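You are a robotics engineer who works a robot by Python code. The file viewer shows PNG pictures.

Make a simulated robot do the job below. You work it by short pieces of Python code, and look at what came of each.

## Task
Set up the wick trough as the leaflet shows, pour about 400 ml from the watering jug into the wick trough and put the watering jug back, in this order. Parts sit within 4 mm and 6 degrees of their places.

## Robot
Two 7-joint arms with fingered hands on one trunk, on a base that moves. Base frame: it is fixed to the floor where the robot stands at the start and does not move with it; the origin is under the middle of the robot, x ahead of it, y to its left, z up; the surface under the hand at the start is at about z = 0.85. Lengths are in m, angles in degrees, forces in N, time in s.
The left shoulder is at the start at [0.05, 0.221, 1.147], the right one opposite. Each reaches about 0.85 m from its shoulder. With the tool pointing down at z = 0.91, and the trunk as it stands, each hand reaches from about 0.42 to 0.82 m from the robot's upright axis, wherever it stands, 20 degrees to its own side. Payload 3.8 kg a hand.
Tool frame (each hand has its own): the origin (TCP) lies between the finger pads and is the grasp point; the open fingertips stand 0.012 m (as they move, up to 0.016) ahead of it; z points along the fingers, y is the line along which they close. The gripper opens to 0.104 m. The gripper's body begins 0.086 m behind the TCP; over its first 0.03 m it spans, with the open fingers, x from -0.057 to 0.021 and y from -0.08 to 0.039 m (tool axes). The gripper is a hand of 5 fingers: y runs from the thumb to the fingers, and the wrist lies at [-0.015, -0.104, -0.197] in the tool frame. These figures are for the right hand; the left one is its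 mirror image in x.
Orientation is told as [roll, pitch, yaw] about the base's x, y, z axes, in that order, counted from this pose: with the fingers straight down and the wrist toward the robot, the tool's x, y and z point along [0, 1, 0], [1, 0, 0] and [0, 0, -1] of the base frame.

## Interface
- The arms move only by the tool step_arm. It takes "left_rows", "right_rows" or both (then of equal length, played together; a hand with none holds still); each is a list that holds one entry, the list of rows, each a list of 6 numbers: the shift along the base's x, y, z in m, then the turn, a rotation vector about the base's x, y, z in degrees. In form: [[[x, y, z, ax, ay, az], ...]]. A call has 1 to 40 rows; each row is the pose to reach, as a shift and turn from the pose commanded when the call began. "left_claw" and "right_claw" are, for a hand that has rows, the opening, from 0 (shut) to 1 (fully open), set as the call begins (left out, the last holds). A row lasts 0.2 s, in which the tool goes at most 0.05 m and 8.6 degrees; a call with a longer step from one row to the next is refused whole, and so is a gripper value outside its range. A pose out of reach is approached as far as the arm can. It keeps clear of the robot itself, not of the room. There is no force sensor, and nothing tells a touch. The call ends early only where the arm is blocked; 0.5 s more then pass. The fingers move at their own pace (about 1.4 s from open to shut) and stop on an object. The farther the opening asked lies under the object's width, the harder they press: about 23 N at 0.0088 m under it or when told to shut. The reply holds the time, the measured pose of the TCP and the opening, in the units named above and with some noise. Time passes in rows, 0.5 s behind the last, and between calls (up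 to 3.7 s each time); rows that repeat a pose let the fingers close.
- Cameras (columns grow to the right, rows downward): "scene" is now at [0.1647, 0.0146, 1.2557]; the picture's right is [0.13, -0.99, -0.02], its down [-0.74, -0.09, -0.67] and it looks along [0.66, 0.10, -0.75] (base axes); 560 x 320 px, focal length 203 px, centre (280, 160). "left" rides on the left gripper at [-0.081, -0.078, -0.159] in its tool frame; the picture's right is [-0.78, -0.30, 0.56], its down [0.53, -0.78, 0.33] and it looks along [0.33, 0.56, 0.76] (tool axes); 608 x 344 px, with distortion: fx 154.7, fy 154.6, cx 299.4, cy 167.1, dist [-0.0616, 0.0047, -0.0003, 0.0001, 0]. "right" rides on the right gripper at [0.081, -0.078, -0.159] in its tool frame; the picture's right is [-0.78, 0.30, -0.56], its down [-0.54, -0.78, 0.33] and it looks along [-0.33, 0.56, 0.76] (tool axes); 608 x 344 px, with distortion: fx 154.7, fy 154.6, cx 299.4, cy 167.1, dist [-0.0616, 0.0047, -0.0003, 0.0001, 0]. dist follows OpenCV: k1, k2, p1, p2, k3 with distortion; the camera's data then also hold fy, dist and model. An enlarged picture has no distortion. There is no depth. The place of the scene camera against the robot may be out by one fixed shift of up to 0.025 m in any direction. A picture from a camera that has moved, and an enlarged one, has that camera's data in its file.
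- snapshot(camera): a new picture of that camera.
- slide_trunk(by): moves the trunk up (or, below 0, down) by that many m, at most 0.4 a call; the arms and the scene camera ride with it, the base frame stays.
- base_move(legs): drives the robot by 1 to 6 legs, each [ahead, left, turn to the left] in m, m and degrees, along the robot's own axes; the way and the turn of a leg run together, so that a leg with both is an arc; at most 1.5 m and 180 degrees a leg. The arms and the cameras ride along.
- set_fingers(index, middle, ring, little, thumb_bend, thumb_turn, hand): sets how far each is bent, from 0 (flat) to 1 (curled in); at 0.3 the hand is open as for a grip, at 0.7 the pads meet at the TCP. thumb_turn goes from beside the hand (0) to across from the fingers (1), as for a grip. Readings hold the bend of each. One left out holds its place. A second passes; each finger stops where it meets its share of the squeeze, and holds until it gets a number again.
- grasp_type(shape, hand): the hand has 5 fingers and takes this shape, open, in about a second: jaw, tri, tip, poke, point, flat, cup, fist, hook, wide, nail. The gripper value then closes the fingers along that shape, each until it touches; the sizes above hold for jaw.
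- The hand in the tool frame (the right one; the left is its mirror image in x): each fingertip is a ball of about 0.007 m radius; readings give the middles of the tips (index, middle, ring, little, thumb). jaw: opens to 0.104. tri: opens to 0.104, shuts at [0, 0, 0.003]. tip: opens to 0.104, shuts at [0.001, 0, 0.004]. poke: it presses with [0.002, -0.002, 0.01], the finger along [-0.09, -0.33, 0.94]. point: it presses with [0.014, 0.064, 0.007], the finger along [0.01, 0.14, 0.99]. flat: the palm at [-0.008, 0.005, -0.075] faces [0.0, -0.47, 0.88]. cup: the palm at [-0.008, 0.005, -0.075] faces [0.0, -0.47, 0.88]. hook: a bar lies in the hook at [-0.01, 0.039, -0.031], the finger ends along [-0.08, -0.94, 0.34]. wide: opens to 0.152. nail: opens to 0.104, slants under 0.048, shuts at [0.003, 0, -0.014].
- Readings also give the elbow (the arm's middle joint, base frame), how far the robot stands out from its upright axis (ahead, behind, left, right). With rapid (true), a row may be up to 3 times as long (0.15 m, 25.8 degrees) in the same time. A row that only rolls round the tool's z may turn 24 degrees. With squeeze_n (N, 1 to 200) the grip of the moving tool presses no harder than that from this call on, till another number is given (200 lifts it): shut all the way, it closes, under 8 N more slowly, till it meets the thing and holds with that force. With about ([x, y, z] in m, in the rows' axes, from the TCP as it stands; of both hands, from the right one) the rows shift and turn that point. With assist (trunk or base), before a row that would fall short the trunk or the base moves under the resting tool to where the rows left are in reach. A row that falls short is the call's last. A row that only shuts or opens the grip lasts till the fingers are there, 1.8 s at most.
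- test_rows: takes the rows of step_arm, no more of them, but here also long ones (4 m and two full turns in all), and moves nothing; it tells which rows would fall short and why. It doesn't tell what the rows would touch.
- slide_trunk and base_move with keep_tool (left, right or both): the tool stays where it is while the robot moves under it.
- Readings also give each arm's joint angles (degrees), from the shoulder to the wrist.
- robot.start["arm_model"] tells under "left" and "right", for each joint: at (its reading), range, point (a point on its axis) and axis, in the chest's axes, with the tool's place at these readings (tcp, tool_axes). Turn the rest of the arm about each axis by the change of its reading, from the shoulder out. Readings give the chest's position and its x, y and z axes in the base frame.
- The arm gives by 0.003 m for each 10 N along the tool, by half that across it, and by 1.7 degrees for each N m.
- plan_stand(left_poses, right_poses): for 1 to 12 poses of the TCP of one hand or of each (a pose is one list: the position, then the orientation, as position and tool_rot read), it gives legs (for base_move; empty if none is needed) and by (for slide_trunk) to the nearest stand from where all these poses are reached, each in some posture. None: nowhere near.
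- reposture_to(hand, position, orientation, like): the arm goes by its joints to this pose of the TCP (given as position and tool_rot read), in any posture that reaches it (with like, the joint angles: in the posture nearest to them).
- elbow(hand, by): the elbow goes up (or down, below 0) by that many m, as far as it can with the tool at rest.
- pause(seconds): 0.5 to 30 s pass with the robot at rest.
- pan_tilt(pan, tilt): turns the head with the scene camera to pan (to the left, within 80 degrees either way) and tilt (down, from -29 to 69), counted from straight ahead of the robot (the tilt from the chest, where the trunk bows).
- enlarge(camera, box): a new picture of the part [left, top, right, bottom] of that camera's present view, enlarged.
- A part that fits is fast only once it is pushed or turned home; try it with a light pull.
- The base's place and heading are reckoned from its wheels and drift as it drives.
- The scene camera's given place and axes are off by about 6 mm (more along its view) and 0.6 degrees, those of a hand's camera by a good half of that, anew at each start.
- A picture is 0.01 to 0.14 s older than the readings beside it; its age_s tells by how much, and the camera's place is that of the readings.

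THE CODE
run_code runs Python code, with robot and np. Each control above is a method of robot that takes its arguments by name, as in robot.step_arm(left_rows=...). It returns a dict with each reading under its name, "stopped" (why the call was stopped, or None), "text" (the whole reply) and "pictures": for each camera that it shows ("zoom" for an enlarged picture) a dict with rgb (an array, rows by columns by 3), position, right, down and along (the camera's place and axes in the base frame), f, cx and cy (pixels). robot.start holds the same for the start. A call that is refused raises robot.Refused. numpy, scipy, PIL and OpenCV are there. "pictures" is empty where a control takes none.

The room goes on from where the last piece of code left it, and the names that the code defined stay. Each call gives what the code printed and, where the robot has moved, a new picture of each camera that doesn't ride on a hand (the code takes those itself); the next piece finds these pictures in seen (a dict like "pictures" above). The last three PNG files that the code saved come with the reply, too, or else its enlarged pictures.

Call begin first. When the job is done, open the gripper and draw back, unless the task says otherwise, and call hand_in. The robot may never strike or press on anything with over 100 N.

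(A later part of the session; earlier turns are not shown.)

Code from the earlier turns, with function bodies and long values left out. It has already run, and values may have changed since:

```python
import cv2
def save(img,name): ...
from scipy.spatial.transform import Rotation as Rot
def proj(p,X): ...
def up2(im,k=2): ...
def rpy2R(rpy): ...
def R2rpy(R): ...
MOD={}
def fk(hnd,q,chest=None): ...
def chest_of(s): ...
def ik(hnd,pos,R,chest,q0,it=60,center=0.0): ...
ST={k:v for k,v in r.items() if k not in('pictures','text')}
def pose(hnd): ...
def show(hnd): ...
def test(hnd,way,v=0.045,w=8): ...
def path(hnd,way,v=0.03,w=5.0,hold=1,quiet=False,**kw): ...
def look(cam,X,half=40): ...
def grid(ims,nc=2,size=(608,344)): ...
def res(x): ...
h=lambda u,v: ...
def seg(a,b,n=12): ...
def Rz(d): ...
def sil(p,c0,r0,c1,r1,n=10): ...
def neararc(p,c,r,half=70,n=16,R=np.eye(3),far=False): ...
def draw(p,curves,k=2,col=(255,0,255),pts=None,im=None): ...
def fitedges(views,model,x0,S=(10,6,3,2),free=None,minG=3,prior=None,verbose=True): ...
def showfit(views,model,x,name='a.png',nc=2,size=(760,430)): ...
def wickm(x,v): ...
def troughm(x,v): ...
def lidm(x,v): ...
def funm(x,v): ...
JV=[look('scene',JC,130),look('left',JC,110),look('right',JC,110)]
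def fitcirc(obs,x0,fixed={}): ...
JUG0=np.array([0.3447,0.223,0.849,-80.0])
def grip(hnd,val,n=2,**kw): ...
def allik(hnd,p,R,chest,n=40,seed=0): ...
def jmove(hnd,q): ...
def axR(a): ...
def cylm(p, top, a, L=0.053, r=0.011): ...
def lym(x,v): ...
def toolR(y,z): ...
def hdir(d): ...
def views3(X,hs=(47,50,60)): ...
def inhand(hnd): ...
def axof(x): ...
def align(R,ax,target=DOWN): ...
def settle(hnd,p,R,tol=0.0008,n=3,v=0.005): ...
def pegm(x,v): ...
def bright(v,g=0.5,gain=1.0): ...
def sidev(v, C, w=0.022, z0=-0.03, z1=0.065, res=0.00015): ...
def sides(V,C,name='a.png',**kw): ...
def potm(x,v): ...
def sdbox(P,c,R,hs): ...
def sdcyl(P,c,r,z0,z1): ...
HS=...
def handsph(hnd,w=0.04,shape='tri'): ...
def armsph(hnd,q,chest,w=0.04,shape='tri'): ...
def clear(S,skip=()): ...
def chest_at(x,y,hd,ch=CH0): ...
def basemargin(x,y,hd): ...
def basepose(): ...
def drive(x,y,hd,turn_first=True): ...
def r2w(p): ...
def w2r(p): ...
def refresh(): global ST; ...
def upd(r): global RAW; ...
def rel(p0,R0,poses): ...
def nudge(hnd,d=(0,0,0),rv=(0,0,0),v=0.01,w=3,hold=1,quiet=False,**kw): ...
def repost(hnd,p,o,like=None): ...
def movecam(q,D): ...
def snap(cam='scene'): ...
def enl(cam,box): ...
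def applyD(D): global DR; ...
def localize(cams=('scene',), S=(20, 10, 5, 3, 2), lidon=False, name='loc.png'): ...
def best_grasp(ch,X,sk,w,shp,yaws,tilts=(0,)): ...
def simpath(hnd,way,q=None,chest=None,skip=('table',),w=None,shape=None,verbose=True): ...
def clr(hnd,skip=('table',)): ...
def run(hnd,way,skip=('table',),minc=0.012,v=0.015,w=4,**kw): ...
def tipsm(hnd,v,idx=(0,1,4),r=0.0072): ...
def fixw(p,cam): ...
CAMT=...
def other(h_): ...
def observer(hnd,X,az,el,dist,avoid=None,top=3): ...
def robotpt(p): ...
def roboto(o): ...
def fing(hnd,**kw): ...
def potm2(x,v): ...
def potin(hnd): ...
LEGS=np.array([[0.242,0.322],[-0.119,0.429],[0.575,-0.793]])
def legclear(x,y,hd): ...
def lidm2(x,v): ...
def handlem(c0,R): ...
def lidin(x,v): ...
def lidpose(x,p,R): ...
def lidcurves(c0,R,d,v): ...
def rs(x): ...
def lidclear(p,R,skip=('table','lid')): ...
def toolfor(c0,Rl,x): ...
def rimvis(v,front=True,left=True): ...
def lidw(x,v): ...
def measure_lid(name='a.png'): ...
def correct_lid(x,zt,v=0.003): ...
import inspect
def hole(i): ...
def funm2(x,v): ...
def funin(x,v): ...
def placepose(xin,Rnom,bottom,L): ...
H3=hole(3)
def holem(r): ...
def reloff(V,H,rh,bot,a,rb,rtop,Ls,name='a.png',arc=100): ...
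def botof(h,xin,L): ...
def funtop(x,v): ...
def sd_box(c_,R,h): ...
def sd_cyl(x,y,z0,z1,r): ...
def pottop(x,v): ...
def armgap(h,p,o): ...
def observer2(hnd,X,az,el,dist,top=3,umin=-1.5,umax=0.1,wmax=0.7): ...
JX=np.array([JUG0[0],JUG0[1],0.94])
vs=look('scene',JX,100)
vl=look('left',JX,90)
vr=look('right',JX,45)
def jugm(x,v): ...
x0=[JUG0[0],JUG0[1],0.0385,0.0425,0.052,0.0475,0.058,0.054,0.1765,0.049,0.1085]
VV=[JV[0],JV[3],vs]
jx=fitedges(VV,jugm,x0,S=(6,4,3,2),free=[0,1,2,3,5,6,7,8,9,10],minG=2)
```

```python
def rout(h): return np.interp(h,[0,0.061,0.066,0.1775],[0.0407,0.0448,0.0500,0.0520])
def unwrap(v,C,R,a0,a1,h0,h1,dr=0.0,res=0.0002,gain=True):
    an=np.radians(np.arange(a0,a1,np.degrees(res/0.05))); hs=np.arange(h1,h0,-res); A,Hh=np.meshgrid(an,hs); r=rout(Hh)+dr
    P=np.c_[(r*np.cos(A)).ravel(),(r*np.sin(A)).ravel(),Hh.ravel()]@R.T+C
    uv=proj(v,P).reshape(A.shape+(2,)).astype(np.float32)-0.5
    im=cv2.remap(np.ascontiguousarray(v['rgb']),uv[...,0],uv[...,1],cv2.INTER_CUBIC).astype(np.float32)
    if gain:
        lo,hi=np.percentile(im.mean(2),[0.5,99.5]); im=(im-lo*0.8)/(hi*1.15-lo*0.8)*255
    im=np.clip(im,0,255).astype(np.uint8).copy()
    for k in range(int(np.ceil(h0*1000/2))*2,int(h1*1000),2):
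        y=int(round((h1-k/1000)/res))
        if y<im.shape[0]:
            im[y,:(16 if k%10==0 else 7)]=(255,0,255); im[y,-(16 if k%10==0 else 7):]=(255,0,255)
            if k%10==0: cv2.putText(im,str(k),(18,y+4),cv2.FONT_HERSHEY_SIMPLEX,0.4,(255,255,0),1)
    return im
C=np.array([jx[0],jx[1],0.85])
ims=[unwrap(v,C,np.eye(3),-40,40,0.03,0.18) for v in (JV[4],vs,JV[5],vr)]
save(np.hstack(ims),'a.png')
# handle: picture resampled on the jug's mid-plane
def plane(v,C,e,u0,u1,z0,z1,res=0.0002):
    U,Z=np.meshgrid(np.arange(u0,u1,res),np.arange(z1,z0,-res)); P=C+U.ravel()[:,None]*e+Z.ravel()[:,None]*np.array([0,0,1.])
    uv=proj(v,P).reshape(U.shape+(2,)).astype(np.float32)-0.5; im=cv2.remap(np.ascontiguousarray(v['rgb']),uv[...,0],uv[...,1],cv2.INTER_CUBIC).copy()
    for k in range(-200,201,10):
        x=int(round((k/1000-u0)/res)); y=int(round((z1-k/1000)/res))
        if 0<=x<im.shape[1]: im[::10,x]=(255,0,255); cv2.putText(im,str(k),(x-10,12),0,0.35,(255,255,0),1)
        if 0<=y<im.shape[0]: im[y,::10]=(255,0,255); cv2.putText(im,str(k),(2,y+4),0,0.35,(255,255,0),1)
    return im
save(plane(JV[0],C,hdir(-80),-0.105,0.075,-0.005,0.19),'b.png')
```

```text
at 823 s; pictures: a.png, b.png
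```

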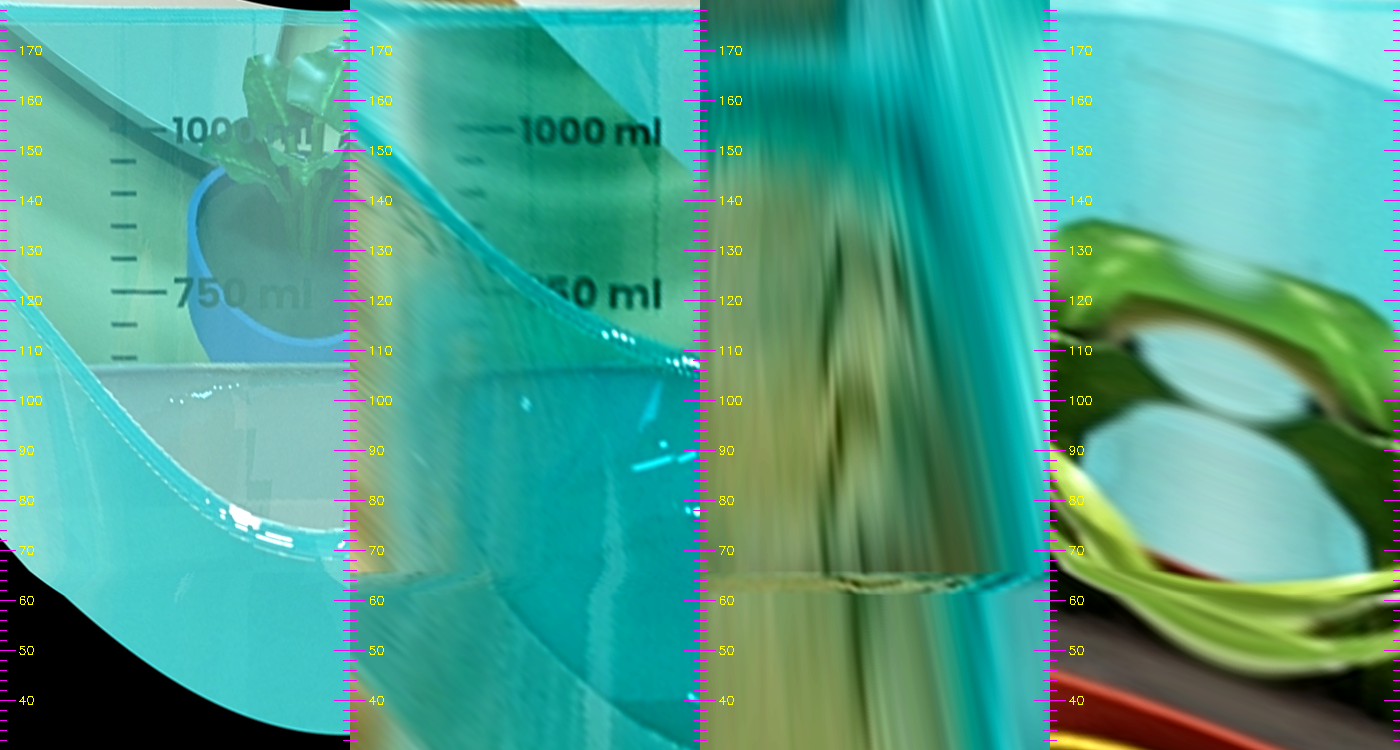

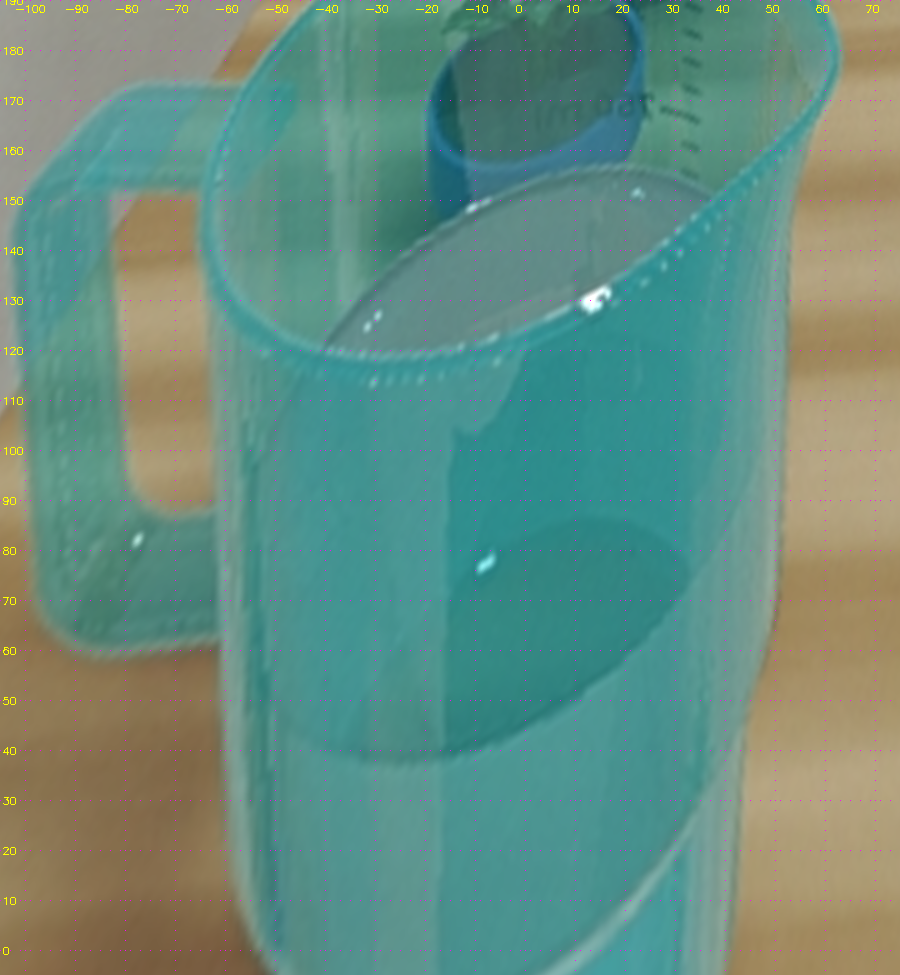

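```python
print(HS, LEGS)
LIP=np.array([0.063,0,0.179])
def Ry(a): return Rot.from_euler('y',a,degrees=True).as_matrix()
def graspT(phi,h=0.10,d=0.012):
    z=hdir(phi); x=np.array([0,0,1.]); R=np.stack([x,np.cross(z,x),z],1); return z*d+[0,0,h],R   # tool pose in the jug's frame
def toolfromjug(C,RJ,G): return C+RJ@G[0],RJ@G[1]
def jugatlip(L,beta,th): RJ=Rz(beta)@Ry(th); return np.array(L)-RJ@LIP,RJ
JC0=np.array([jx[0],jx[1],0.85]); RJ0=Rz(-80)
def bodyclear(S,b):
    # rough own-body model: column and chest
    P=(S[:,:3]-[b[0],b[1],0])@Rz(b[2]); 
    f=sd_box([0.0,0,0.95],np.eye(3),[0.10,0.13,0.35]); return (f(P)-S[:,3]).min()
def evalposes(poses,b,dz,q0,skip):
    ch=chest_at(*b); ch=(ch[0]+[0,0,dz],ch[1]); q=np.array(q0,float); out=[]; worst=0; cl=9; mg=999; bc=9
    for p,R in poses:
        q,e=ik('right',p,R,ch,q,40,center=0.1); worst=max(worst,e)
        if e>2e-3: return None
        S=armsph('right',q,ch,0.11,'jaw'); c_=clear(S,skip)[0]; cl=min(cl,c_); out.append(q.round(0))
        rg=MOD['right']['rng']; mg=min(mg,np.minimum(q-rg[:,0],rg[:,1]-q).min()); bc=min(bc,bodyclear(np.vstack([S[:-15],S[-11:]]),b))
    return mg,cl,bc,out
res=[]
import time; t0=time.time()
for phi in(115,130):
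    G=graspT(phi); p,R=toolfromjug(JC0,RJ0,G)
    poses=[(p-R[:,2]*0.13,R),(p,R),(p+[0,0,0.10],R)]
    for x in(-0.30,-0.22,-0.14,-0.06):
      for y in(-0.1,0.0,0.08):
        for hd in(30,50,70):
            b=(x,y,hd)
            if basemargin(*b)<0.05 or legclear(*b).min()<0.03: continue
            r=evalposes(poses,b,0,[60,40,-50,90,0,0,0],('jug',))
            if r: res.append((phi,b,)+r)
print(time.time()-t0,len(res))
res.sort(key=lambda a:-min(a[2]/400,a[3],a[4]))
for a in res[:25]: print(a[0],a[1],'mg %.0f cl %.3f body %.3f'%a[2:5],a[5][0],a[5][1],legclear(*a[1]))
```

```text
[[-0.015 -0.104 -0.197  0.052]
 [-0.015 -0.075 -0.168  0.045]
 [-0.015 -0.05  -0.143  0.043]
 [-0.015 -0.025 -0.118  0.036]
 [-0.033  0.    -0.095  0.024]
 [ 0.     0.    -0.095  0.022]
 [-0.035  0.025 -0.075  0.02 ]
 [ 0.003  0.025 -0.075  0.02 ]
 [ 0.    -0.045 -0.08   0.02 ]
 [ 0.086 -0.085 -0.168  0.03 ]
 [ 0.045 -0.08  -0.168  0.016]] [[ 0.242  0.322]
 [-0.119  0.429]
 [ 0.575 -0.793]]
6.291758298873901 49
115 (-0.22, -0.1, 70) mg 16 cl 0.006 body 0.013 [-11.  -2. -12. 128.  87.  81. -19.] [  9.   3.  -0. 109.  99.  75. -21.] [0.331 0.278 0.795]
115 (-0.3, -0.1, 70) mg 20 cl 0.006 body 0.027 [ -6.  -0.   2. 124.  97.  72. -21.] [ 15.   6.   9. 101. 104.  65. -21.] [0.382 0.304 0.853]
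115 (-0.3, 0.0, 50) mg 17 cl 0.006 body 0.026 [ -9.   1. -10. 127.  98.  63. -22.] [ 15.   5.  -6. 103. 107.  62. -22.] [0.354 0.194 0.886]
115 (-0.3, 0.0, 70) mg 5 cl 0.006 body 0.032 [-27.  -0.   9. 139. 101.  67. -15.] [ -2.   7.  17. 118. 111.  62. -22.] [0.309 0.21  0.922]
115 (-0.3, 0.08, 30) mg 19 cl 0.006 body 0.017 [ -7.   1. -19. 125. 102.  51. -26.] [ 20.   3. -20.  99. 110.  56. -22.] [0.336 0.087 0.904]
115 (-0.3, 0.08, 50) mg 7 cl 0.006 body 0.039 [-24.   2.  -1. 137. 102.  56. -18.] [  3.   8.   2. 116. 112.  56. -24.] [0.303 0.129 0.948]
115 (-0.3, -0.1, 50) mg 20 cl 0.006 body 0.006 [  9.  -3. -18. 109.  95.  70. -21.] [ 32.   1. -15.  82. 102.  67. -15.] [0.423 0.279 0.812]
115 (-0.22, 0.0, 70) mg 2 cl 0.007 body 0.030 [-33.   1.  -8. 142.  87.  78. -10.] [ -9.   5.   6. 127. 103.  71. -20.] [0.251 0.183 0.866]
115 (-0.22, 0.08, 50) mg 2 cl 0.007 body 0.014 [-34.   4. -15. 142.  87.  65. -11.] [ -6.   6.  -8. 125. 104.  64. -22.] [0.239 0.078 0.898]
115 (-0.3, 0.0, 30) mg 21 cl 0.006 body -0.001 [  5.  -2. -28. 112.  98.  61. -23.] [ 32.  -2. -29.  83. 107.  63. -16.] [0.375 0.149 0.845]
115 (-0.22, 0.0, 50) mg 13 cl 0.006 body -0.006 [-17.   0. -23. 131.  86.  71. -18.] [  8.   3. -15. 112. 101.  70. -22.] [0.295 0.148 0.834]
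115 (-0.3, -0.1, 30) mg 12 cl 0.006 body -0.009 [ 22.  -8. -37.  92.  98.  71. -18.] [ 50. -11. -38.  53. 108.  69.  -3.] [0.428 0.234 0.775]
115 (-0.22, -0.1, 50) mg 19 cl 0.006 body -0.015 [  3.  -4. -29. 113.  87.  79. -21.] [ 25.  -2. -22.  91.  99.  76. -17.] [0.367 0.24  0.757]
130 (-0.3, 0.0, 70) mg 2 cl -0.018 body 0.036 [-38.  -3.  24. 142. 114.  40. -11.] [-12.  12.  22. 123. 125.  48. -23.] [0.309 0.21  0.922]
130 (-0.22, 0.0, 50) mg 3 cl -0.018 body 0.036 [-30.   4.  -9. 141.  99.  47. -17.] [ -0.   7. -10. 120. 112.  53. -26.] [0.295 0.148 0.834]
130 (-0.3, -0.1, 30) mg 18 cl -0.018 body -0.001 [ 13.  -3. -26. 104. 109.  46. -28.] [ 41.  -5. -33.  69. 111.  50. -12.] [0.428 0.234 0.775]
130 (-0.3, -0.1, 70) mg 11 cl -0.018 body 0.040 [-18.   1.  13. 133. 112.  50. -22.] [  7.   9.  13. 109. 117.  50. -26.] [0.382 0.304 0.853]
130 (-0.3, -0.1, 50) mg 24 cl -0.018 body 0.027 [ -1.   1.  -7. 120. 109.  47. -28.] [ 24.   4. -10.  92. 112.  50. -22.] [0.423 0.279 0.812]
130 (-0.14, -0.1, 70) mg 4 cl -0.018 body 0.001 [-30.   2. -19. 140.  84.  72. -13.] [ -4.   5.  -9. 123. 101.  69. -22.] [0.287 0.256 0.739]
130 (-0.22, -0.1, 70) mg 5 cl -0.018 body 0.037 [-26.   2.  -2. 139.  99.  61. -16.] [  0.   7.   3. 118. 110.  60. -23.] [0.331 0.278 0.795]
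130 (-0.22, -0.1, 50) mg 18 cl -0.018 body 0.014 [ -9.   1. -19. 126.  98.  56. -23.] [ 17.   3. -19. 102. 108.  59. -22.] [0.367 0.24  0.757]
130 (-0.22, -0.1, 30) mg 18 cl -0.018 body -0.019 [  4.  -3. -35. 112. 100.  53. -26.] [ 33.  -5. -39.  82. 110.  59. -16.] [0.362 0.201 0.717]
130 (-0.22, 0.0, 30) mg 15 cl -0.018 body -0.021 [-16.  -5. -22. 129. -78. -35. 149.] [ 13.  -4. -25. 104. -71. -46. 152.] [0.307 0.106 0.791]
130 (-0.3, 0.0, 30) mg 14 cl -0.018 body -0.023 [ -4.  -9. -10. 120. -62. -29. 136.] [ 22.  -6. -15.  92. -67. -37. 150.] [0.375 0.149 0.845]
115 (-0.22, 0.08, 30) mg 12 cl 0.006 body -0.027 [-19.   0. -28. 132.  89.  56. -20.] [ 10.   2. -27. 110. 104.  62. -23.] [0.266 0.033 0.854]
at 823 s; pictures: none, as the robot has not moved
```

```python
def evalposes(poses,b,dz,q0,skip,center=0.1):
    ch=chest_at(*b); ch=(ch[0]+[0,0,dz],ch[1]); q=np.array(q0,float); out=[]; cl=9; mg=999; bc=9; els=[]
    for p,R in poses:
        q,e=ik('right',p,R,ch,q,40,center=center)
        if e>2e-3: return None
        S=armsph('right',q,ch,0.11,'jaw'); c_=clear(S[-15:],skip)[0]; cl=min(cl,c_); out.append(q.round(0)); els.append(fk('right',q,ch)[2][3].round(2))
        rg=MOD['right']['rng']; mg=min(mg,np.minimum(q-rg[:,0],rg[:,1]-q).min()); bc=min(bc,bodyclear(np.vstack([S[:-15],S[-11:]]),b))
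    return mg,cl,bc,out,els
res=[]
for phi in(118,):
    G=graspT(phi,0.095); p,R=toolfromjug(JC0,RJ0,G)
    poses=[(p-hdir(20)*0.11,R),(p,R),(p+[0,0,0.12],R),(p+[-0.10,-0.05,0.13],R)]
    for x in(-0.32,-0.26,-0.20,-0.14):
      for y in(-0.15,-0.08,0.0,0.06):
        for hd in(40,55,70):
          for dz in(0,0.08):
            b=(x,y,hd)
            if basemargin(*b)<0.05 or legclear(*b).min()<0.06: continue
            r=evalposes(poses,b,dz,[30,20,-20,100,90,60,-20],('jug',))
            if r: res.append((dz,b)+r)
res.sort(key=lambda a:-min(a[2]/400,a[3],a[4]+0.02))
for a in res[:14]: print(a[0],a[1],'mg %.0f cl %.3f body %.3f'%a[2:5],a[5][0],a[5][1],a[6][1])
res=[]
G=graspT(118,0.095)
for beta in(10,17):
    poses=[toolfromjug(*jugatlip(H3*[1,1,0]-hdir(beta)*dd+[0,0,zz],beta,th),G) for th,dd,zz in[(0,0.08,1.10),(25,0.04,1.06),(48,0.012,1.035),(62,0.012,1.02),(80,0.012,1.01)]]
    for x in(-0.20,-0.12,-0.04,0.04):
      for y in(-0.2,-0.3,-0.4,-0.5):
        for hd in(17,35,55):
            b=(x,y,hd); dz=0.04
            if basemargin(*b)<0.05 or legclear(*b).min()<0.06: continue
            r=evalposes(poses,b,dz,[40,30,-50,100,60,-40,0],('jug',))
            if r: res.append((beta,b)+r)
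res.sort(key=lambda a:-min(a[2]/400,a[3],a[4]+0.02))
print()
for a in res[:14]: print(a[0],a[1],'mg %.0f cl %.3f body %.3f'%a[2:5],a[5][0],a[5][-1],a[6][0],a[6][-1])
ims=[]
for pan in(70,-70):
    upd(robot.pan_tilt(pan=pan,tilt=30)); ims.append(snap('scene'))
SIDE=ims
upd(robot.pan_tilt(pan=-5,tilt=42))
save(grid([v['rgb'] for v in ims],1,(1120,640)),'a.png')
```

```text
0.08 (-0.32, -0.15, 70) mg 26 cl 0.107 body 0.045 [ 8.  6. -4. 96. 98. 74. -5.] [22. 10.  4. 77. 99. 63. -2.] [-0.01 -0.1   0.95]
0.08 (-0.32, -0.08, 55) mg 27 cl 0.108 body 0.043 [  8.   6. -16.  98.  98.  71.  -5.] [ 24.   7.  -9.  78. 100.  61.  -2.] [-0.02 -0.1   0.95]
0.08 (-0.32, 0.0, 40) mg 24 cl 0.109 body 0.047 [  7.   8. -25. 100.  99.  65.  -6.] [ 24.   6. -20.  79. 102.  57.  -2.] [-0.04 -0.08  0.95]
0 (-0.32, -0.15, 55) mg 23 cl 0.103 body 0.037 [ 22.   1. -19.  95. 101.  74. -18.] [ 37.   3. -12.  73. 104.  65. -12.] [-0.01 -0.1   0.9 ]
0.08 (-0.32, -0.15, 55) mg 24 cl 0.108 body 0.036 [ 20.   2. -20.  83.  97.  74.  -3.] [ 38.   3. -15.  59.  98.  65.   4.] [-0.01 -0.1   0.98]
0 (-0.32, -0.15, 70) mg 22 cl 0.102 body 0.046 [  9.   6.  -3. 108. 101.  74. -20.] [ 23.   8.   7.  90. 105.  63. -18.] [-0.02 -0.1   0.87]
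0 (-0.32, -0.08, 55) mg 20 cl 0.103 body 0.039 [  9.   5. -14. 110. 102.  71. -20.] [ 25.   6.  -7.  90. 107.  62. -18.] [-0.02 -0.09  0.87]
0.08 (-0.26, -0.15, 70) mg 24 cl 0.104 body 0.030 [  5.   3. -10. 100.  93.  80.  -6.] [17.  6. -1. 85. 98. 69. -4.] [ 0.02 -0.12  0.94]
0.08 (-0.26, -0.08, 55) mg 22 cl 0.104 body 0.029 [  3.   4. -22. 102.  93.  76.  -6.] [ 18.   5. -14.  86.  99.  68.  -4.] [ 0.01 -0.11  0.94]
0 (-0.32, -0.08, 40) mg 22 cl 0.104 body 0.026 [ 21.   1. -30.  97. 103.  71. -18.] [ 38.   0. -24.  73. 107.  63. -12.] [-0.02 -0.1   0.9 ]
0.08 (-0.32, -0.08, 40) mg 23 cl 0.109 body 0.026 [ 20.   1. -31.  84.  98.  70.  -4.] [ 38.  -0. -27.  59. 101.  62.   4.] [-0.02 -0.1   0.98]
0 (-0.32, 0.0, 40) mg 18 cl 0.104 body 0.037 [  8.   6. -23. 112. 105.  66. -21.] [ 25.   5. -17.  92. 110.  58. -19.] [-0.04 -0.08  0.87]
0.08 (-0.26, 0.0, 40) mg 19 cl 0.106 body 0.025 [  1.   6. -30. 105.  94.  70.  -6.] [ 17.   5. -24.  88. 100.  63.  -4.] [-0.02 -0.1   0.94]
0 (-0.26, -0.15, 70) mg 18 cl 0.099 body 0.027 [  6.   2. -10. 112.  95.  80. -20.] [ 19.   6.   1.  97. 102.  70. -18.] [ 0.02 -0.11  0.86]

10 (-0.2, -0.5, 35) mg 50 cl 0.130 body 0.137 [ 30.  28. -21.  93. 106. -38.  23.] [ 37.  27. -18.  92.  95. -54. 115.] [ 0.14 -0.69  0.95] [ 0.17 -0.67  0.96]
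17 (-0.2, -0.5, 35) mg 48 cl 0.119 body 0.134 [ 32.  27. -17.  88. 111. -50.  17.] [ 40.  26. -15.  86. 100. -64. 108.] [ 0.15 -0.68  0.95] [ 0.17 -0.65  0.97]
17 (-0.2, -0.4, 35) mg 44 cl 0.120 body 0.153 [ 18.  36.  -4.  98. 118. -56.  16.] [ 27.  34.  -2.  96. 107. -71. 107.] [ 0.12 -0.65  0.95] [ 0.15 -0.62  0.96]
17 (-0.12, -0.4, 17) mg 44 cl 0.118 body 0.123 [ 29.  25. -27. 100. 109. -53.  20.] [ 38.  24. -27.  99. 103. -64. 110.] [ 0.14 -0.67  0.94] [ 0.17 -0.65  0.96]
10 (-0.2, -0.3, 17) mg 44 cl 0.133 body 0.137 [ 28.  30. -16.  94. 115. -59.  16.] [ 36.  28. -15.  92. 107. -71. 106.] [ 0.06 -0.59  0.95] [ 0.09 -0.58  0.96]
10 (-0.2, -0.4, 17) mg 42 cl 0.133 body 0.115 [ 37.  20. -26.  87. 108. -51.  18.] [ 45.  19. -26.  85. 101. -63. 108.] [ 0.09 -0.63  0.95] [ 0.12 -0.62  0.97]
17 (-0.2, -0.4, 17) mg 40 cl 0.121 body 0.117 [ 40.  19. -25.  80. 112. -62.  14.] [ 49.  18. -26.  77. 106. -73. 102.] [ 0.1  -0.62  0.96] [ 0.13 -0.61  0.98]
10 (-0.2, -0.4, 35) mg 40 cl 0.131 body 0.156 [ 15.  37.  -6. 104. 114. -44.  19.] [ 23.  35.  -3. 103. 102. -61. 112.] [ 0.11 -0.66  0.95] [ 0.14 -0.63  0.95]
17 (-0.04, -0.5, 17) mg 40 cl 0.115 body 0.098 [ 30.  17. -42. 104.  94. -39.  30.] [ 41.  18. -43. 103.  91. -49. 121.] [ 0.21 -0.72  0.92] [ 0.26 -0.71  0.95]
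17 (-0.2, -0.5, 55) mg 39 cl 0.119 body 0.165 [  1.  39.  13. 105. 119. -45.  16.] [ 11.  37.  17. 103. 104. -63. 111.] [ 0.17 -0.69  0.96] [ 0.18 -0.66  0.95]
10 (-0.12, -0.4, 17) mg 39 cl 0.130 body 0.126 [ 26.  25. -30. 105. 103. -42.  25.] [ 35.  26. -30. 104.  97. -55. 117.] [ 0.13 -0.67  0.93] [ 0.17 -0.66  0.95]
17 (-0.12, -0.5, 35) mg 39 cl 0.116 body 0.144 [ 22.  31. -21. 105. 106. -39.  24.] [ 31.  31. -20. 105.  98. -53. 117.] [ 0.2  -0.72  0.94] [ 0.23 -0.7   0.96]
17 (-0.12, -0.3, 17) mg 38 cl 0.119 body 0.149 [ 18.  34. -14. 106. 119. -61.  16.] [ 27.  34. -14. 105. 112. -72. 107.] [ 0.11 -0.63  0.94] [ 0.14 -0.61  0.96]
17 (-0.2, -0.3, 35) mg 37 cl 0.121 body 0.166 [  3.  40.  12. 101. 125. -66.  12.] [ 13.  40.  13. 100. 116. -78. 103.] [ 0.09 -0.6   0.96] [ 0.12 -0.58  0.96]
at 829 s; pictures: scene, a.png
```

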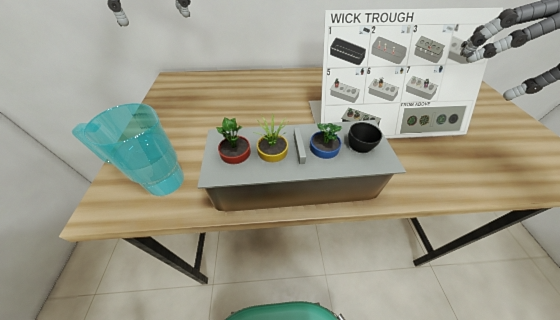

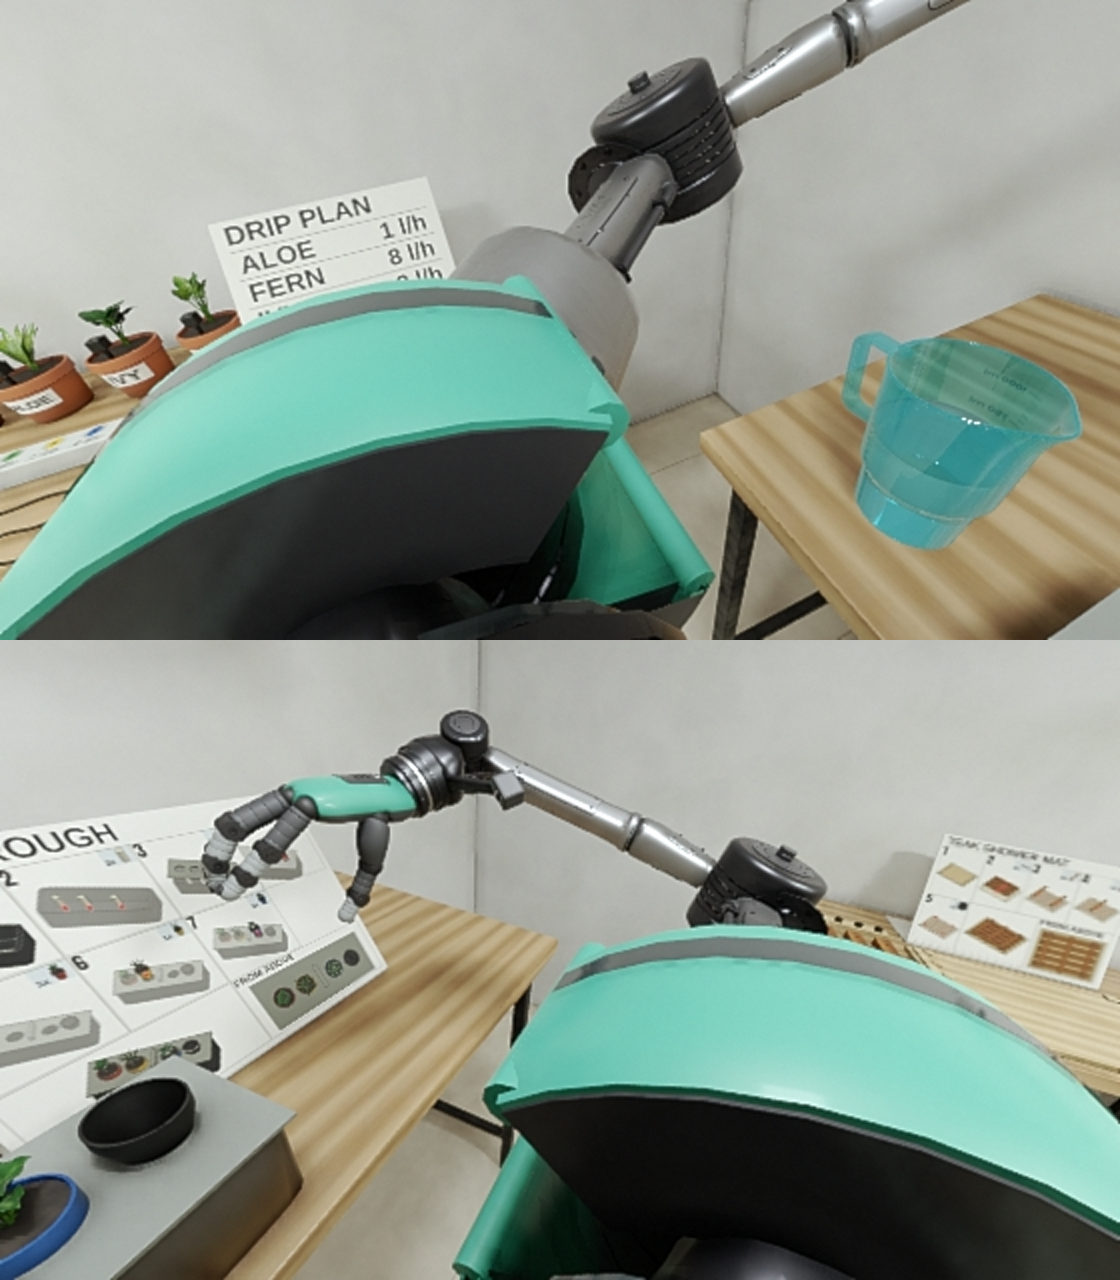

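```python
def floormap(v,z=0.0,x0=-1.3,x1=0.5,y0=-1.3,y1=0.9,res=0.004):
    Y,X=np.meshgrid(np.arange(y1,y0,-res),np.arange(x1,x0,-res)); P=np.c_[X.ravel(),Y.ravel(),np.full(X.size,z)]
    d=(P-v['position']); ok=(d@np.array(v['along']))/np.linalg.norm(d,axis=1)>0.3
    uv=proj(v,P); uv[~ok]=-10; uv=uv.reshape(X.shape+(2,)).astype(np.float32)
    im=cv2.remap(np.ascontiguousarray(v['rgb']),uv[...,0],uv[...,1],cv2.INTER_LINEAR).copy()
    for b,c_ in(((-0.28,-0.08),(255,0,0)),((-0.12,-0.38),(0,255,0))): cv2.circle(im,(int((y1-b[1])/res),int((x1-b[0])/res)),int(0.34/res),c_,1)
    return im
run('left',[([0.40,0.33,1.20],[0,0,-75])],v=0.025)
for o in([-35,20,-75],[-45,30,-60],[0,45,-40],[20,40,-60]):
    R=rpy2R(o); print(o,(R@CAMT['left'][1].T[:,2]).round(2)); simpath('left',[([0.36,0.33,1.22],o)])
a=snap('left'); b=snap('right')
save(grid([a['rgb'],b['rgb']],2,(760,430)),'a.png')
```

```text
[0.4  0.33 1.2 ] [  0.   0. -75.] err 0.0001 q [ 122.   46.  -81.   49.  126. -113.  -70.] elb [0.12 0.34 1.23] clear 0.117 jug 11
left [0.3996, 0.331, 1.1986] [-0.4, 0.0, -75.11] w 0.0843 q [120.5, 45.7, -78.2, 48.8, 124.4, -113.8, -69.3] elb [0.119, 0.34, 1.23] chest [0.0034, -0.1234, 1.1455]
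clear now 0.158 jug 14
[-35, 20, -75] [-0.1  -0.28 -0.96]
[0.36 0.33 1.22] [-35.  20. -75.] err 0.0663 q [ 148.   33. -145.   54.  162. -113.  -60.] elb [0.11 0.29 1.32] clear 0.126 jug 22
[-45, 30, -60] [-0.22 -0.23 -0.95]
[0.36 0.33 1.22] [-45.  30. -60.] err 0.0733 q [ 147.   34. -145.   53.  162. -113.  -38.] elb [0.11 0.3  1.31] clear 0.113 jug 22
[0, 45, -40] [ 0.1   0.35 -0.93]
[0.36 0.33 1.22] [ -0.  45. -40.] err 0.0002 q [ 147.   34. -125.   60.  120. -113.  -40.] elb [0.11 0.29 1.32] clear 0.147 jug 14
[20, 40, -60] [ 0.52  0.25 -0.82]
[0.36 0.33 1.22] [ 20.  40. -60.] err 0.0001 q [ 134.   53.  -88.   87.   97. -112.  -55.] elb [0.07 0.35 1.26] clear 0.147 jug 14
at 831 s; pictures: scene, a.png
```

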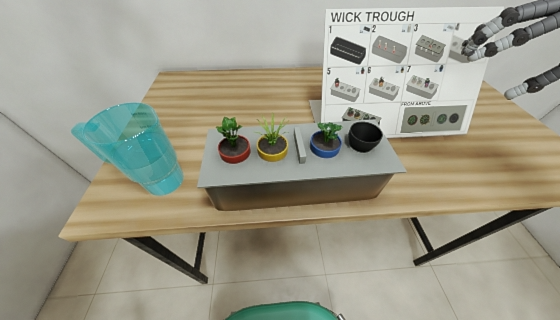

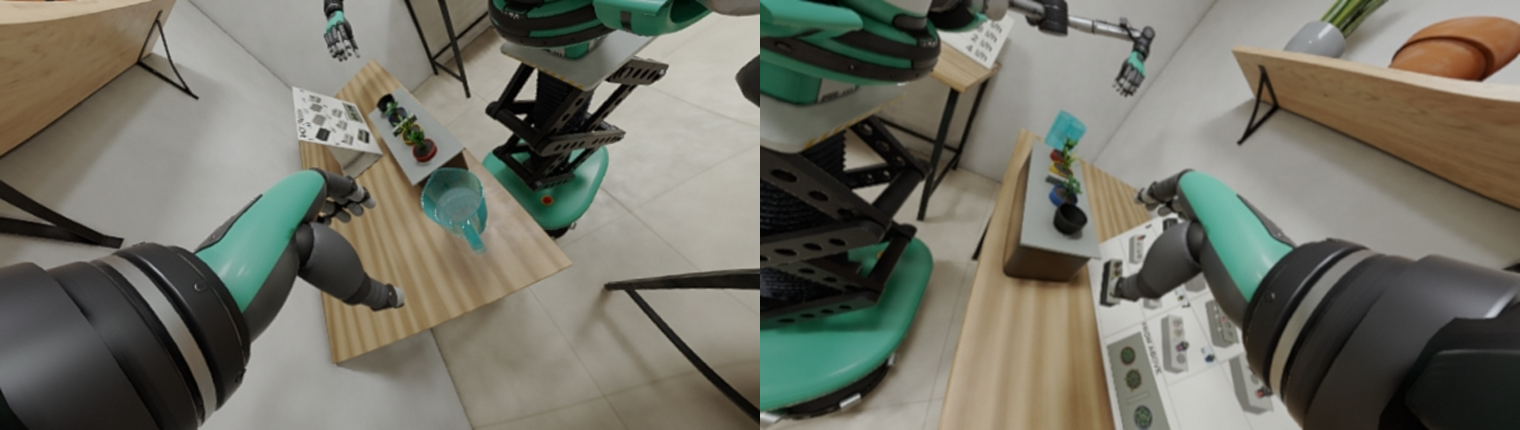

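```python
run('left',[([0.36,0.33,1.20],[-15,-5,-75])],v=0.025)
a2=snap('left')
save(np.hstack([floormap(a),floormap(a2)]),'a.png'); save(up2(a2['rgb']),'b.png')
```

```text
[0.36 0.33 1.2 ] [-15.  -5. -75.] err 0.0114 q [ 142.   44. -130.   49.  162. -113.  -74.] elb [0.09 0.33 1.28] clear 0.153 jug 22
NOT RUN: left hand would fall short: row 4 (row 4: joint 5, 6 at its end (1 is at the shoulder); short by 0.004 m and 2.0 degrees; the last pose is in reach with the trunk moved by 0.05 m; with assist the robot looks for a place from which the rows are in reach) 0.15290987192741431
at 831 s; pictures: scene, a.png, b.png
```

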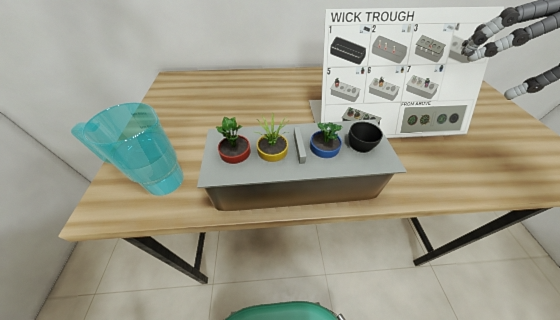

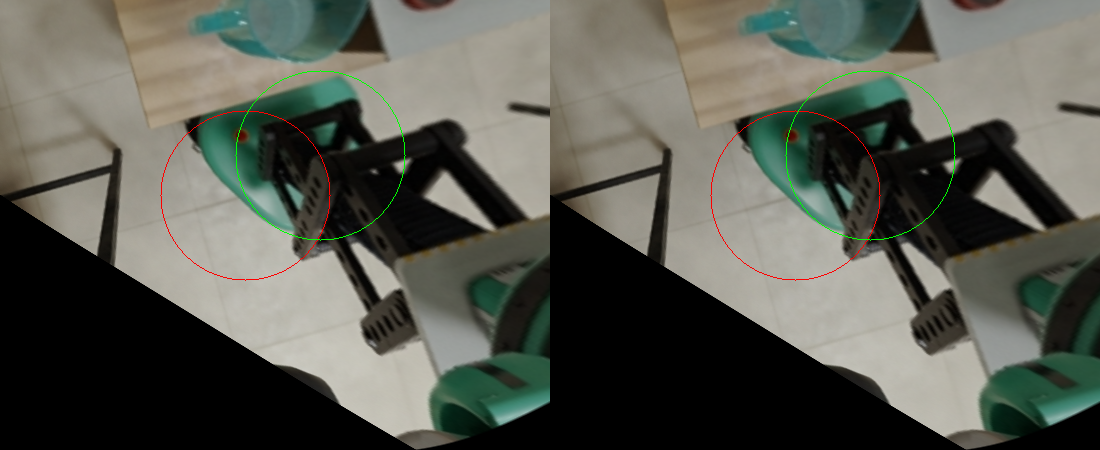

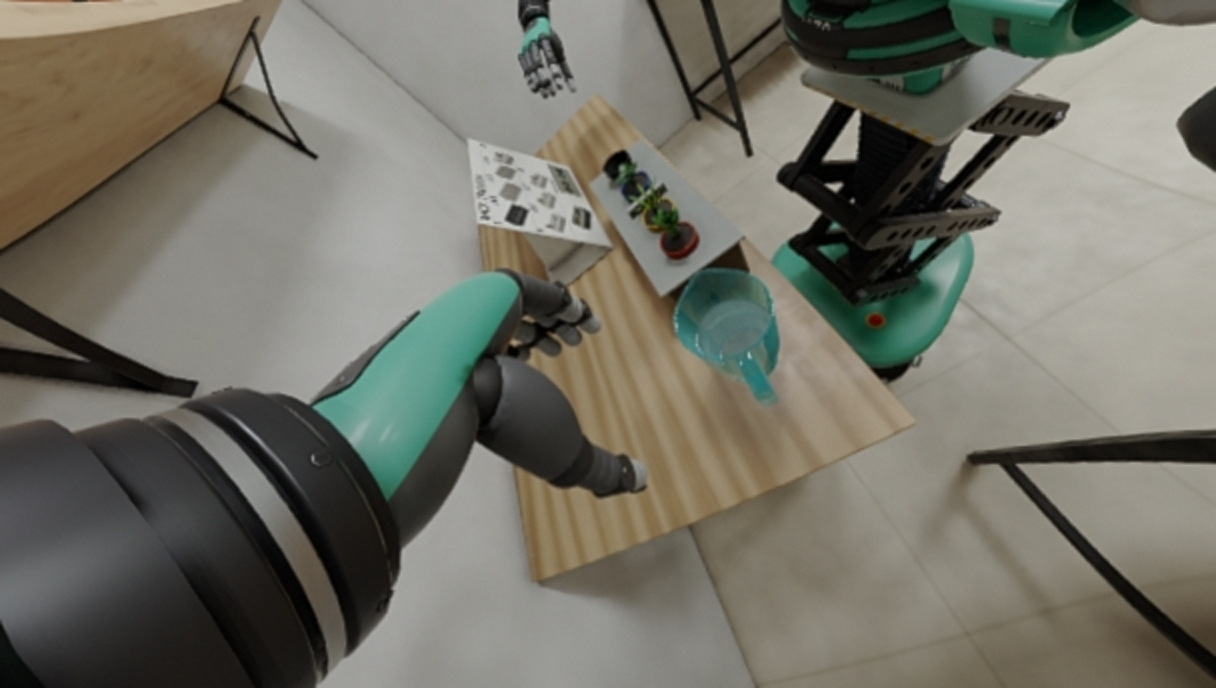

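```python
run('left',[([0.42,0.25,1.18],[0,0,-40])],v=0.025)
drive(-0.28,-0.20,16.8)
show('left');show('right')
print(ST['stands out'])
# pre-grasp pose relative to the planned pick stand, expressed at the present stand
BP_=(-0.28,-0.08,55)
G=graspT(118,0.095); pg,Rg=toolfromjug(JC0,RJ0,G); print(pg,R2rpy(Rg))
def atbase(p,R,b_from,b_to):
    M=Rz(b_to[2]-b_from[2]); return np.array([b_to[0],b_to[1],0])+M@(np.array(p)-[b_from[0],b_from[1],0]),M@R
pp,Rp=atbase(pg-hdir(20)*0.14+[0,0,0.08],Rg,BP_,basepose()); print(pp,R2rpy(Rp))
for q in allik('right',pp,Rp,chest_of(ST),30): print(q.round(0),fk('right',q,chest_of(ST))[2][3].round(2),clear(armsph('right',q,chest_of(ST),0.1,'jaw')))
```

```text
[0.42 0.25 1.18] [  0.   0. -40.] err 0.0002 q [121.  58. -81.  85. 116. -85. -23.] elb [0.07 0.37 1.21] clear 0.140 jug 11
left [0.4204, 0.2487, 1.1789] [0.5, 0.0, -40.11] w 0.0843 q [121.1, 58.2, -80.9, 85.5, 115.8, -84.8, -22.7] elb [0.067, 0.367, 1.215] chest [0.0032, -0.1235, 1.1458]
clear now 0.139 jug 11
base [-0.2855, -0.1988, 16.69] margin 0.455
left [0.1443, 0.1773, 1.1813] [0.2, 0.1, -40.11] w 0.0843 q [121.1, 58.0, -80.9, 85.1, 115.9, -85.0, -22.8] elb [-0.207, 0.294, 1.213] chest [-0.2728, -0.1981, 1.1469]
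right [0.2042, -0.4189, 1.1002] [-0.1, -30.0, 85.29] w 0.0844 q [104.1, 99.9, -82.2, 102.1, 152.9, -74.1, -67.7] elb [-0.106, -0.685, 1.142] chest [-0.2728, -0.1981, 1.1469]
[0.591, 0.361, 0.52, 0.586]
[0.3534 0.2309 0.945 ] [ 90.  -0. -52.]
[ 0.2713 -0.3036  1.025 ] [ 90.     0.   -90.31]
[  9.   1. -23. 124. -82. -80. 145.] [-0.14 -0.38  0.85] (np.float64(0.12181897300812952), 'lid', 11)
[  9.   1. -23. 124.  98.  80. -35.] [-0.15 -0.38  0.85] (np.float64(0.12181897300812941), 'lid', 11)
at 836 s; pictures: scene
```

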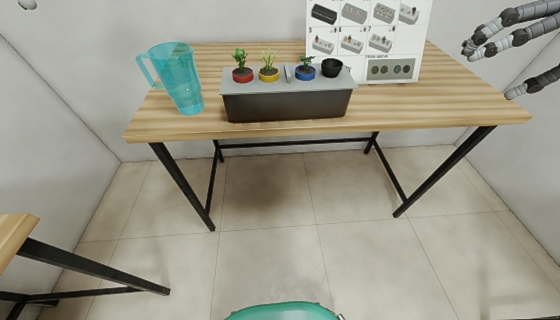

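```python
ch=chest_of(ST); q0=np.array(ST['right_joint angles'])
pT=np.array([0.17,-0.40,1.08]); RT_=rpy2R([90,0,-70])
qT,e=ik('right',pT,RT_,ch,[9,15,-20,120,98,60,-35],80,center=0.1); print(qT.round(0),e)
for f in np.linspace(0,1,11):
    q=q0+(qT-q0)*f; p,R,Pj,_=fk('right',q,ch); S=armsph('right',q,ch,0.084,'jaw'); print(round(f,1),p.round(2),Pj[3].round(2),'clear %.3f %s %d'%clear(S),'body %.3f'%bodyclear(np.vstack([S[:-15],S[-11:]]),basepose()))
```

```text
[-20.   5.  -5. 142.  98.  47. -18.] 0.09331574219455889
0.0 [ 0.2  -0.42  1.1 ] [-0.11 -0.69  1.14] clear 0.247 lid 22 body 0.249
0.1 [ 0.23 -0.34  1.07] [-0.06 -0.67  1.15] clear 0.185 lid 22 body 0.249
0.2 [ 0.22 -0.25  1.04] [-0.02 -0.65  1.13] clear 0.146 lid 22 body 0.243
0.3 [ 0.2  -0.17  1.02] [ 0.01 -0.63  1.09] clear 0.131 lid 26 body 0.234
0.4 [ 0.18 -0.1   1.02] [ 0.02 -0.6   1.05] clear 0.137 yel 26 body 0.211
0.5 [ 0.16 -0.06  1.05] [ 0.01 -0.57  0.99] clear 0.149 yel 26 body 0.189
0.6 [ 0.16 -0.05  1.08] [-0.02 -0.55  0.94] clear 0.154 yel 26 body 0.175
0.7 [ 0.18 -0.08  1.11] [-0.07 -0.52  0.9 ] clear 0.153 yel 26 body 0.153
0.8 [ 0.22 -0.15  1.11] [-0.13 -0.5   0.87] clear 0.150 blue 26 body 0.114
0.9 [ 0.24 -0.26  1.08] [-0.2  -0.48  0.86] clear 0.154 lid 26 body 0.082
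1.0 [ 0.22 -0.38  1.03] [-0.27 -0.46  0.87] clear 0.199 lid 11 body 0.057
at 836 s; pictures: none, as the robot has not moved
```

```python
qT=np.array([10,22,-15,122,100,45,-25.]); pT,RT_,_,_=fk('right',qT,ch); print(pT,R2rpy(RT_))
for f in np.linspace(0,1,11):
    q=q0+(qT-q0)*f; p,R,Pj,_=fk('right',q,ch); S=armsph('right',q,ch,0.084,'jaw'); print(round(f,1),p.round(2),Pj[3].round(2),'clear %.3f %s %d'%clear(S),'body %.3f'%bodyclear(np.vstack([S[:-15],S[-11:]]),basepose()))
```

```text
[ 0.3216 -0.2715  1.0919] [104.8691 -27.6891 -67.8351]
0.0 [ 0.2  -0.42  1.1 ] [-0.11 -0.69  1.14] clear 0.247 lid 22 body 0.249
0.1 [ 0.24 -0.36  1.08] [-0.07 -0.67  1.15] clear 0.192 lid 22 body 0.249
0.2 [ 0.26 -0.29  1.07] [-0.03 -0.66  1.14] clear 0.155 lid 22 body 0.246
0.3 [ 0.27 -0.22  1.06] [-0.   -0.64  1.12] clear 0.111 blue 22 body 0.240
0.4 [ 0.27 -0.16  1.06] [ 0.02 -0.62  1.09] clear 0.097 blue 26 body 0.231
0.5 [ 0.27 -0.12  1.07] [ 0.03 -0.59  1.05] clear 0.094 yel 22 body 0.220
0.6 [ 0.27 -0.09  1.09] [ 0.02 -0.57  1.01] clear 0.103 yel 22 body 0.206
0.7 [ 0.28 -0.09  1.11] [ 0.01 -0.55  0.96] clear 0.113 yel 11 body 0.188
0.8 [ 0.3  -0.13  1.13] [-0.02 -0.53  0.93] clear 0.115 yel 11 body 0.167
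0.9 [ 0.32 -0.19  1.12] [-0.06 -0.51  0.89] clear 0.113 blue 11 body 0.144
1.0 [ 0.32 -0.27  1.09] [-0.11 -0.49  0.87] clear 0.128 lid 11 body 0.122
at 836 s; pictures: none, as the robot has not moved
```

```python
upd(robot.slide_trunk(by=0.07)); show('right'); show('left')
drive(-0.345,-0.22,16.7)
ch=chest_of(ST); pT,RT_,_,_=fk('right',qT,ch); print(pT,R2rpy(RT_))
repost('right',pT,RT_,like=qT)
```

```text
right [0.2069, -0.4175, 1.169] [0.2, -30.1, 85.19] w 0.0844 q [73.4, 97.0, -59.8, 98.4, 156.1, -72.3, -71.5] elb [-0.108, -0.685, 1.235] chest [-0.2914, -0.2035, 1.2196]
left [0.1479, 0.1771, 1.2492] [0.0, 0.1, -40.01] w 0.0843 q [88.8, 45.0, -38.9, 80.2, 92.2, -101.6, -21.0] elb [-0.162, 0.269, 1.219] chest [-0.2914, -0.2035, 1.2196]
base [-0.3468, -0.2247, 16.69] margin 0.521
[ 0.2439 -0.2974  1.2056] [109.6089 -27.9879 -69.9912]
REFUSED it found no way there; nothing moved
at 839 s; pictures: scene
```

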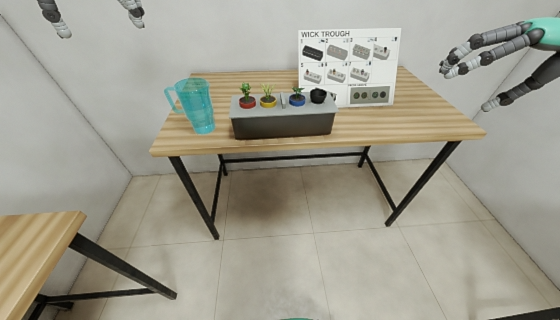

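```python
ch=chest_of(ST); q0=np.array(ST['right_joint angles'])
for f in np.linspace(0,1,7):
    q=q0+(qT-q0)*f; p,R,Pj,_=fk('right',q,ch); S=armsph('right',q,ch,0.084,'jaw'); print(round(f,1),p.round(2),Pj[3].round(2),'clear %.3f %s %d'%clear(S),'body %.3f'%bodyclear(np.vstack([S[:-15],S[-11:]]),basepose()))
for f in(0.33,0.66,1):
    q=q0+(qT-q0)*f; p,R,_,_=fk('right',q,chest_of(ST))
    if not repost('right',p,R,like=q): break
show('left')
```

```text
0.0 [ 0.14 -0.44  1.17] [-0.17 -0.71  1.24] clear 0.339 lid 22 body 0.245
0.2 [ 0.19 -0.34  1.14] [-0.12 -0.69  1.21] clear 0.259 lid 22 body 0.242
0.3 [ 0.21 -0.24  1.13] [-0.08 -0.66  1.16] clear 0.201 blue 22 body 0.231
0.5 [ 0.22 -0.17  1.14] [-0.07 -0.62  1.1 ] clear 0.195 blue 22 body 0.212
0.7 [ 0.23 -0.15  1.18] [-0.08 -0.59  1.04] clear 0.209 yel 11 body 0.186
0.8 [ 0.24 -0.19  1.21] [-0.11 -0.55  0.99] clear 0.224 blue 11 body 0.154
1.0 [ 0.24 -0.3   1.21] [-0.17 -0.51  0.95] clear 0.249 blue 11 body 0.118
right [0.2125, -0.2407, 1.1245] [2.9, -42.1, 71.39] w 0.0844 q [54.7, 72.9, -47.4, 106.3, 138.6, -33.5, -56.5] elb [-0.081, -0.66, 1.162] chest [-0.3516, -0.2249, 1.2193]
REFUSED it found no way there; nothing moved
left [0.0859, 0.1541, 1.2493] [0.1, -0.1, -40.11] w 0.0843 q [89.1, 44.9, -39.0, 80.2, 92.2, -101.7, -21.0] elb [-0.224, 0.247, 1.22] chest [-0.3516, -0.2249, 1.2193]
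at 840 s; pictures: scene
```

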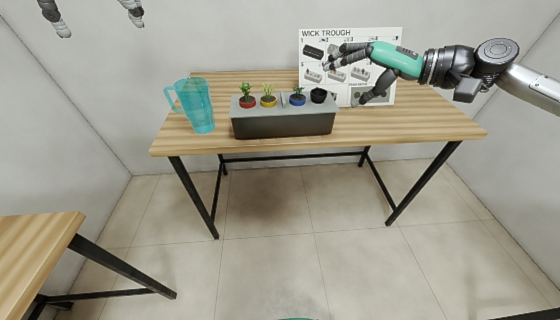

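```python
def jway(h,qT,n=8):
    ch=chest_of(ST); q0=np.array(ST[h+'_joint angles']); p0,R0=pose(h); pf,Rf,_,_=fk(h,q0,ch); dp=p0-pf; dR=R0@Rf.T; way=[]
    for f in np.linspace(0,1,n+1)[1:]:
        p,R,_,_=fk(h,q0+(np.array(qT)-q0)*f,ch); way.append((p+dp,dR@R))
    return way
def jgo(h,qT,v=0.025,w=5,n=8,minc=0.05,skip=()):
    way=jway(h,qT,n); c_=simpath(h,way,skip=skip,verbose=False); t=test(h,way)['text']
    if c_<minc or not t.startswith('every'): print('NOT RUN',c_,t[:300]); return False
    return path(h,way,v=v,w=w)
q0=np.array(ST['right_joint angles'])
jgo('right',q0+(qT-q0)*0.25); print(q0+(qT-q0)*0.25)
jgo('right',q0+(qT-q0)*0.6); print(q0+(qT-q0)*0.6)
```

```text
right [0.2189, -0.1686, 1.142] [16.2, -56.0, 52.99] w 0.0844 q [47.3, 62.5, -44.2, 110.4, 139.3, -11.8, -57.0] elb [-0.062, -0.63, 1.121] chest [-0.3513, -0.225, 1.2192]
[ 43.525  60.175 -39.3   110.225 128.95  -13.875 -48.625]
right [0.2328, -0.1541, 1.1954] [76.6, -61.0, -16.71] w 0.0844 q [23.9, 35.6, -21.7, 116.0, 131.6, 8.5, -59.4] elb [-0.102, -0.548, 0.995] chest [-0.3513, -0.2249, 1.2192]
[ 27.88  42.36 -27.96 115.72 115.44  13.6  -37.6 ]
at 845 s; pictures: scene
```

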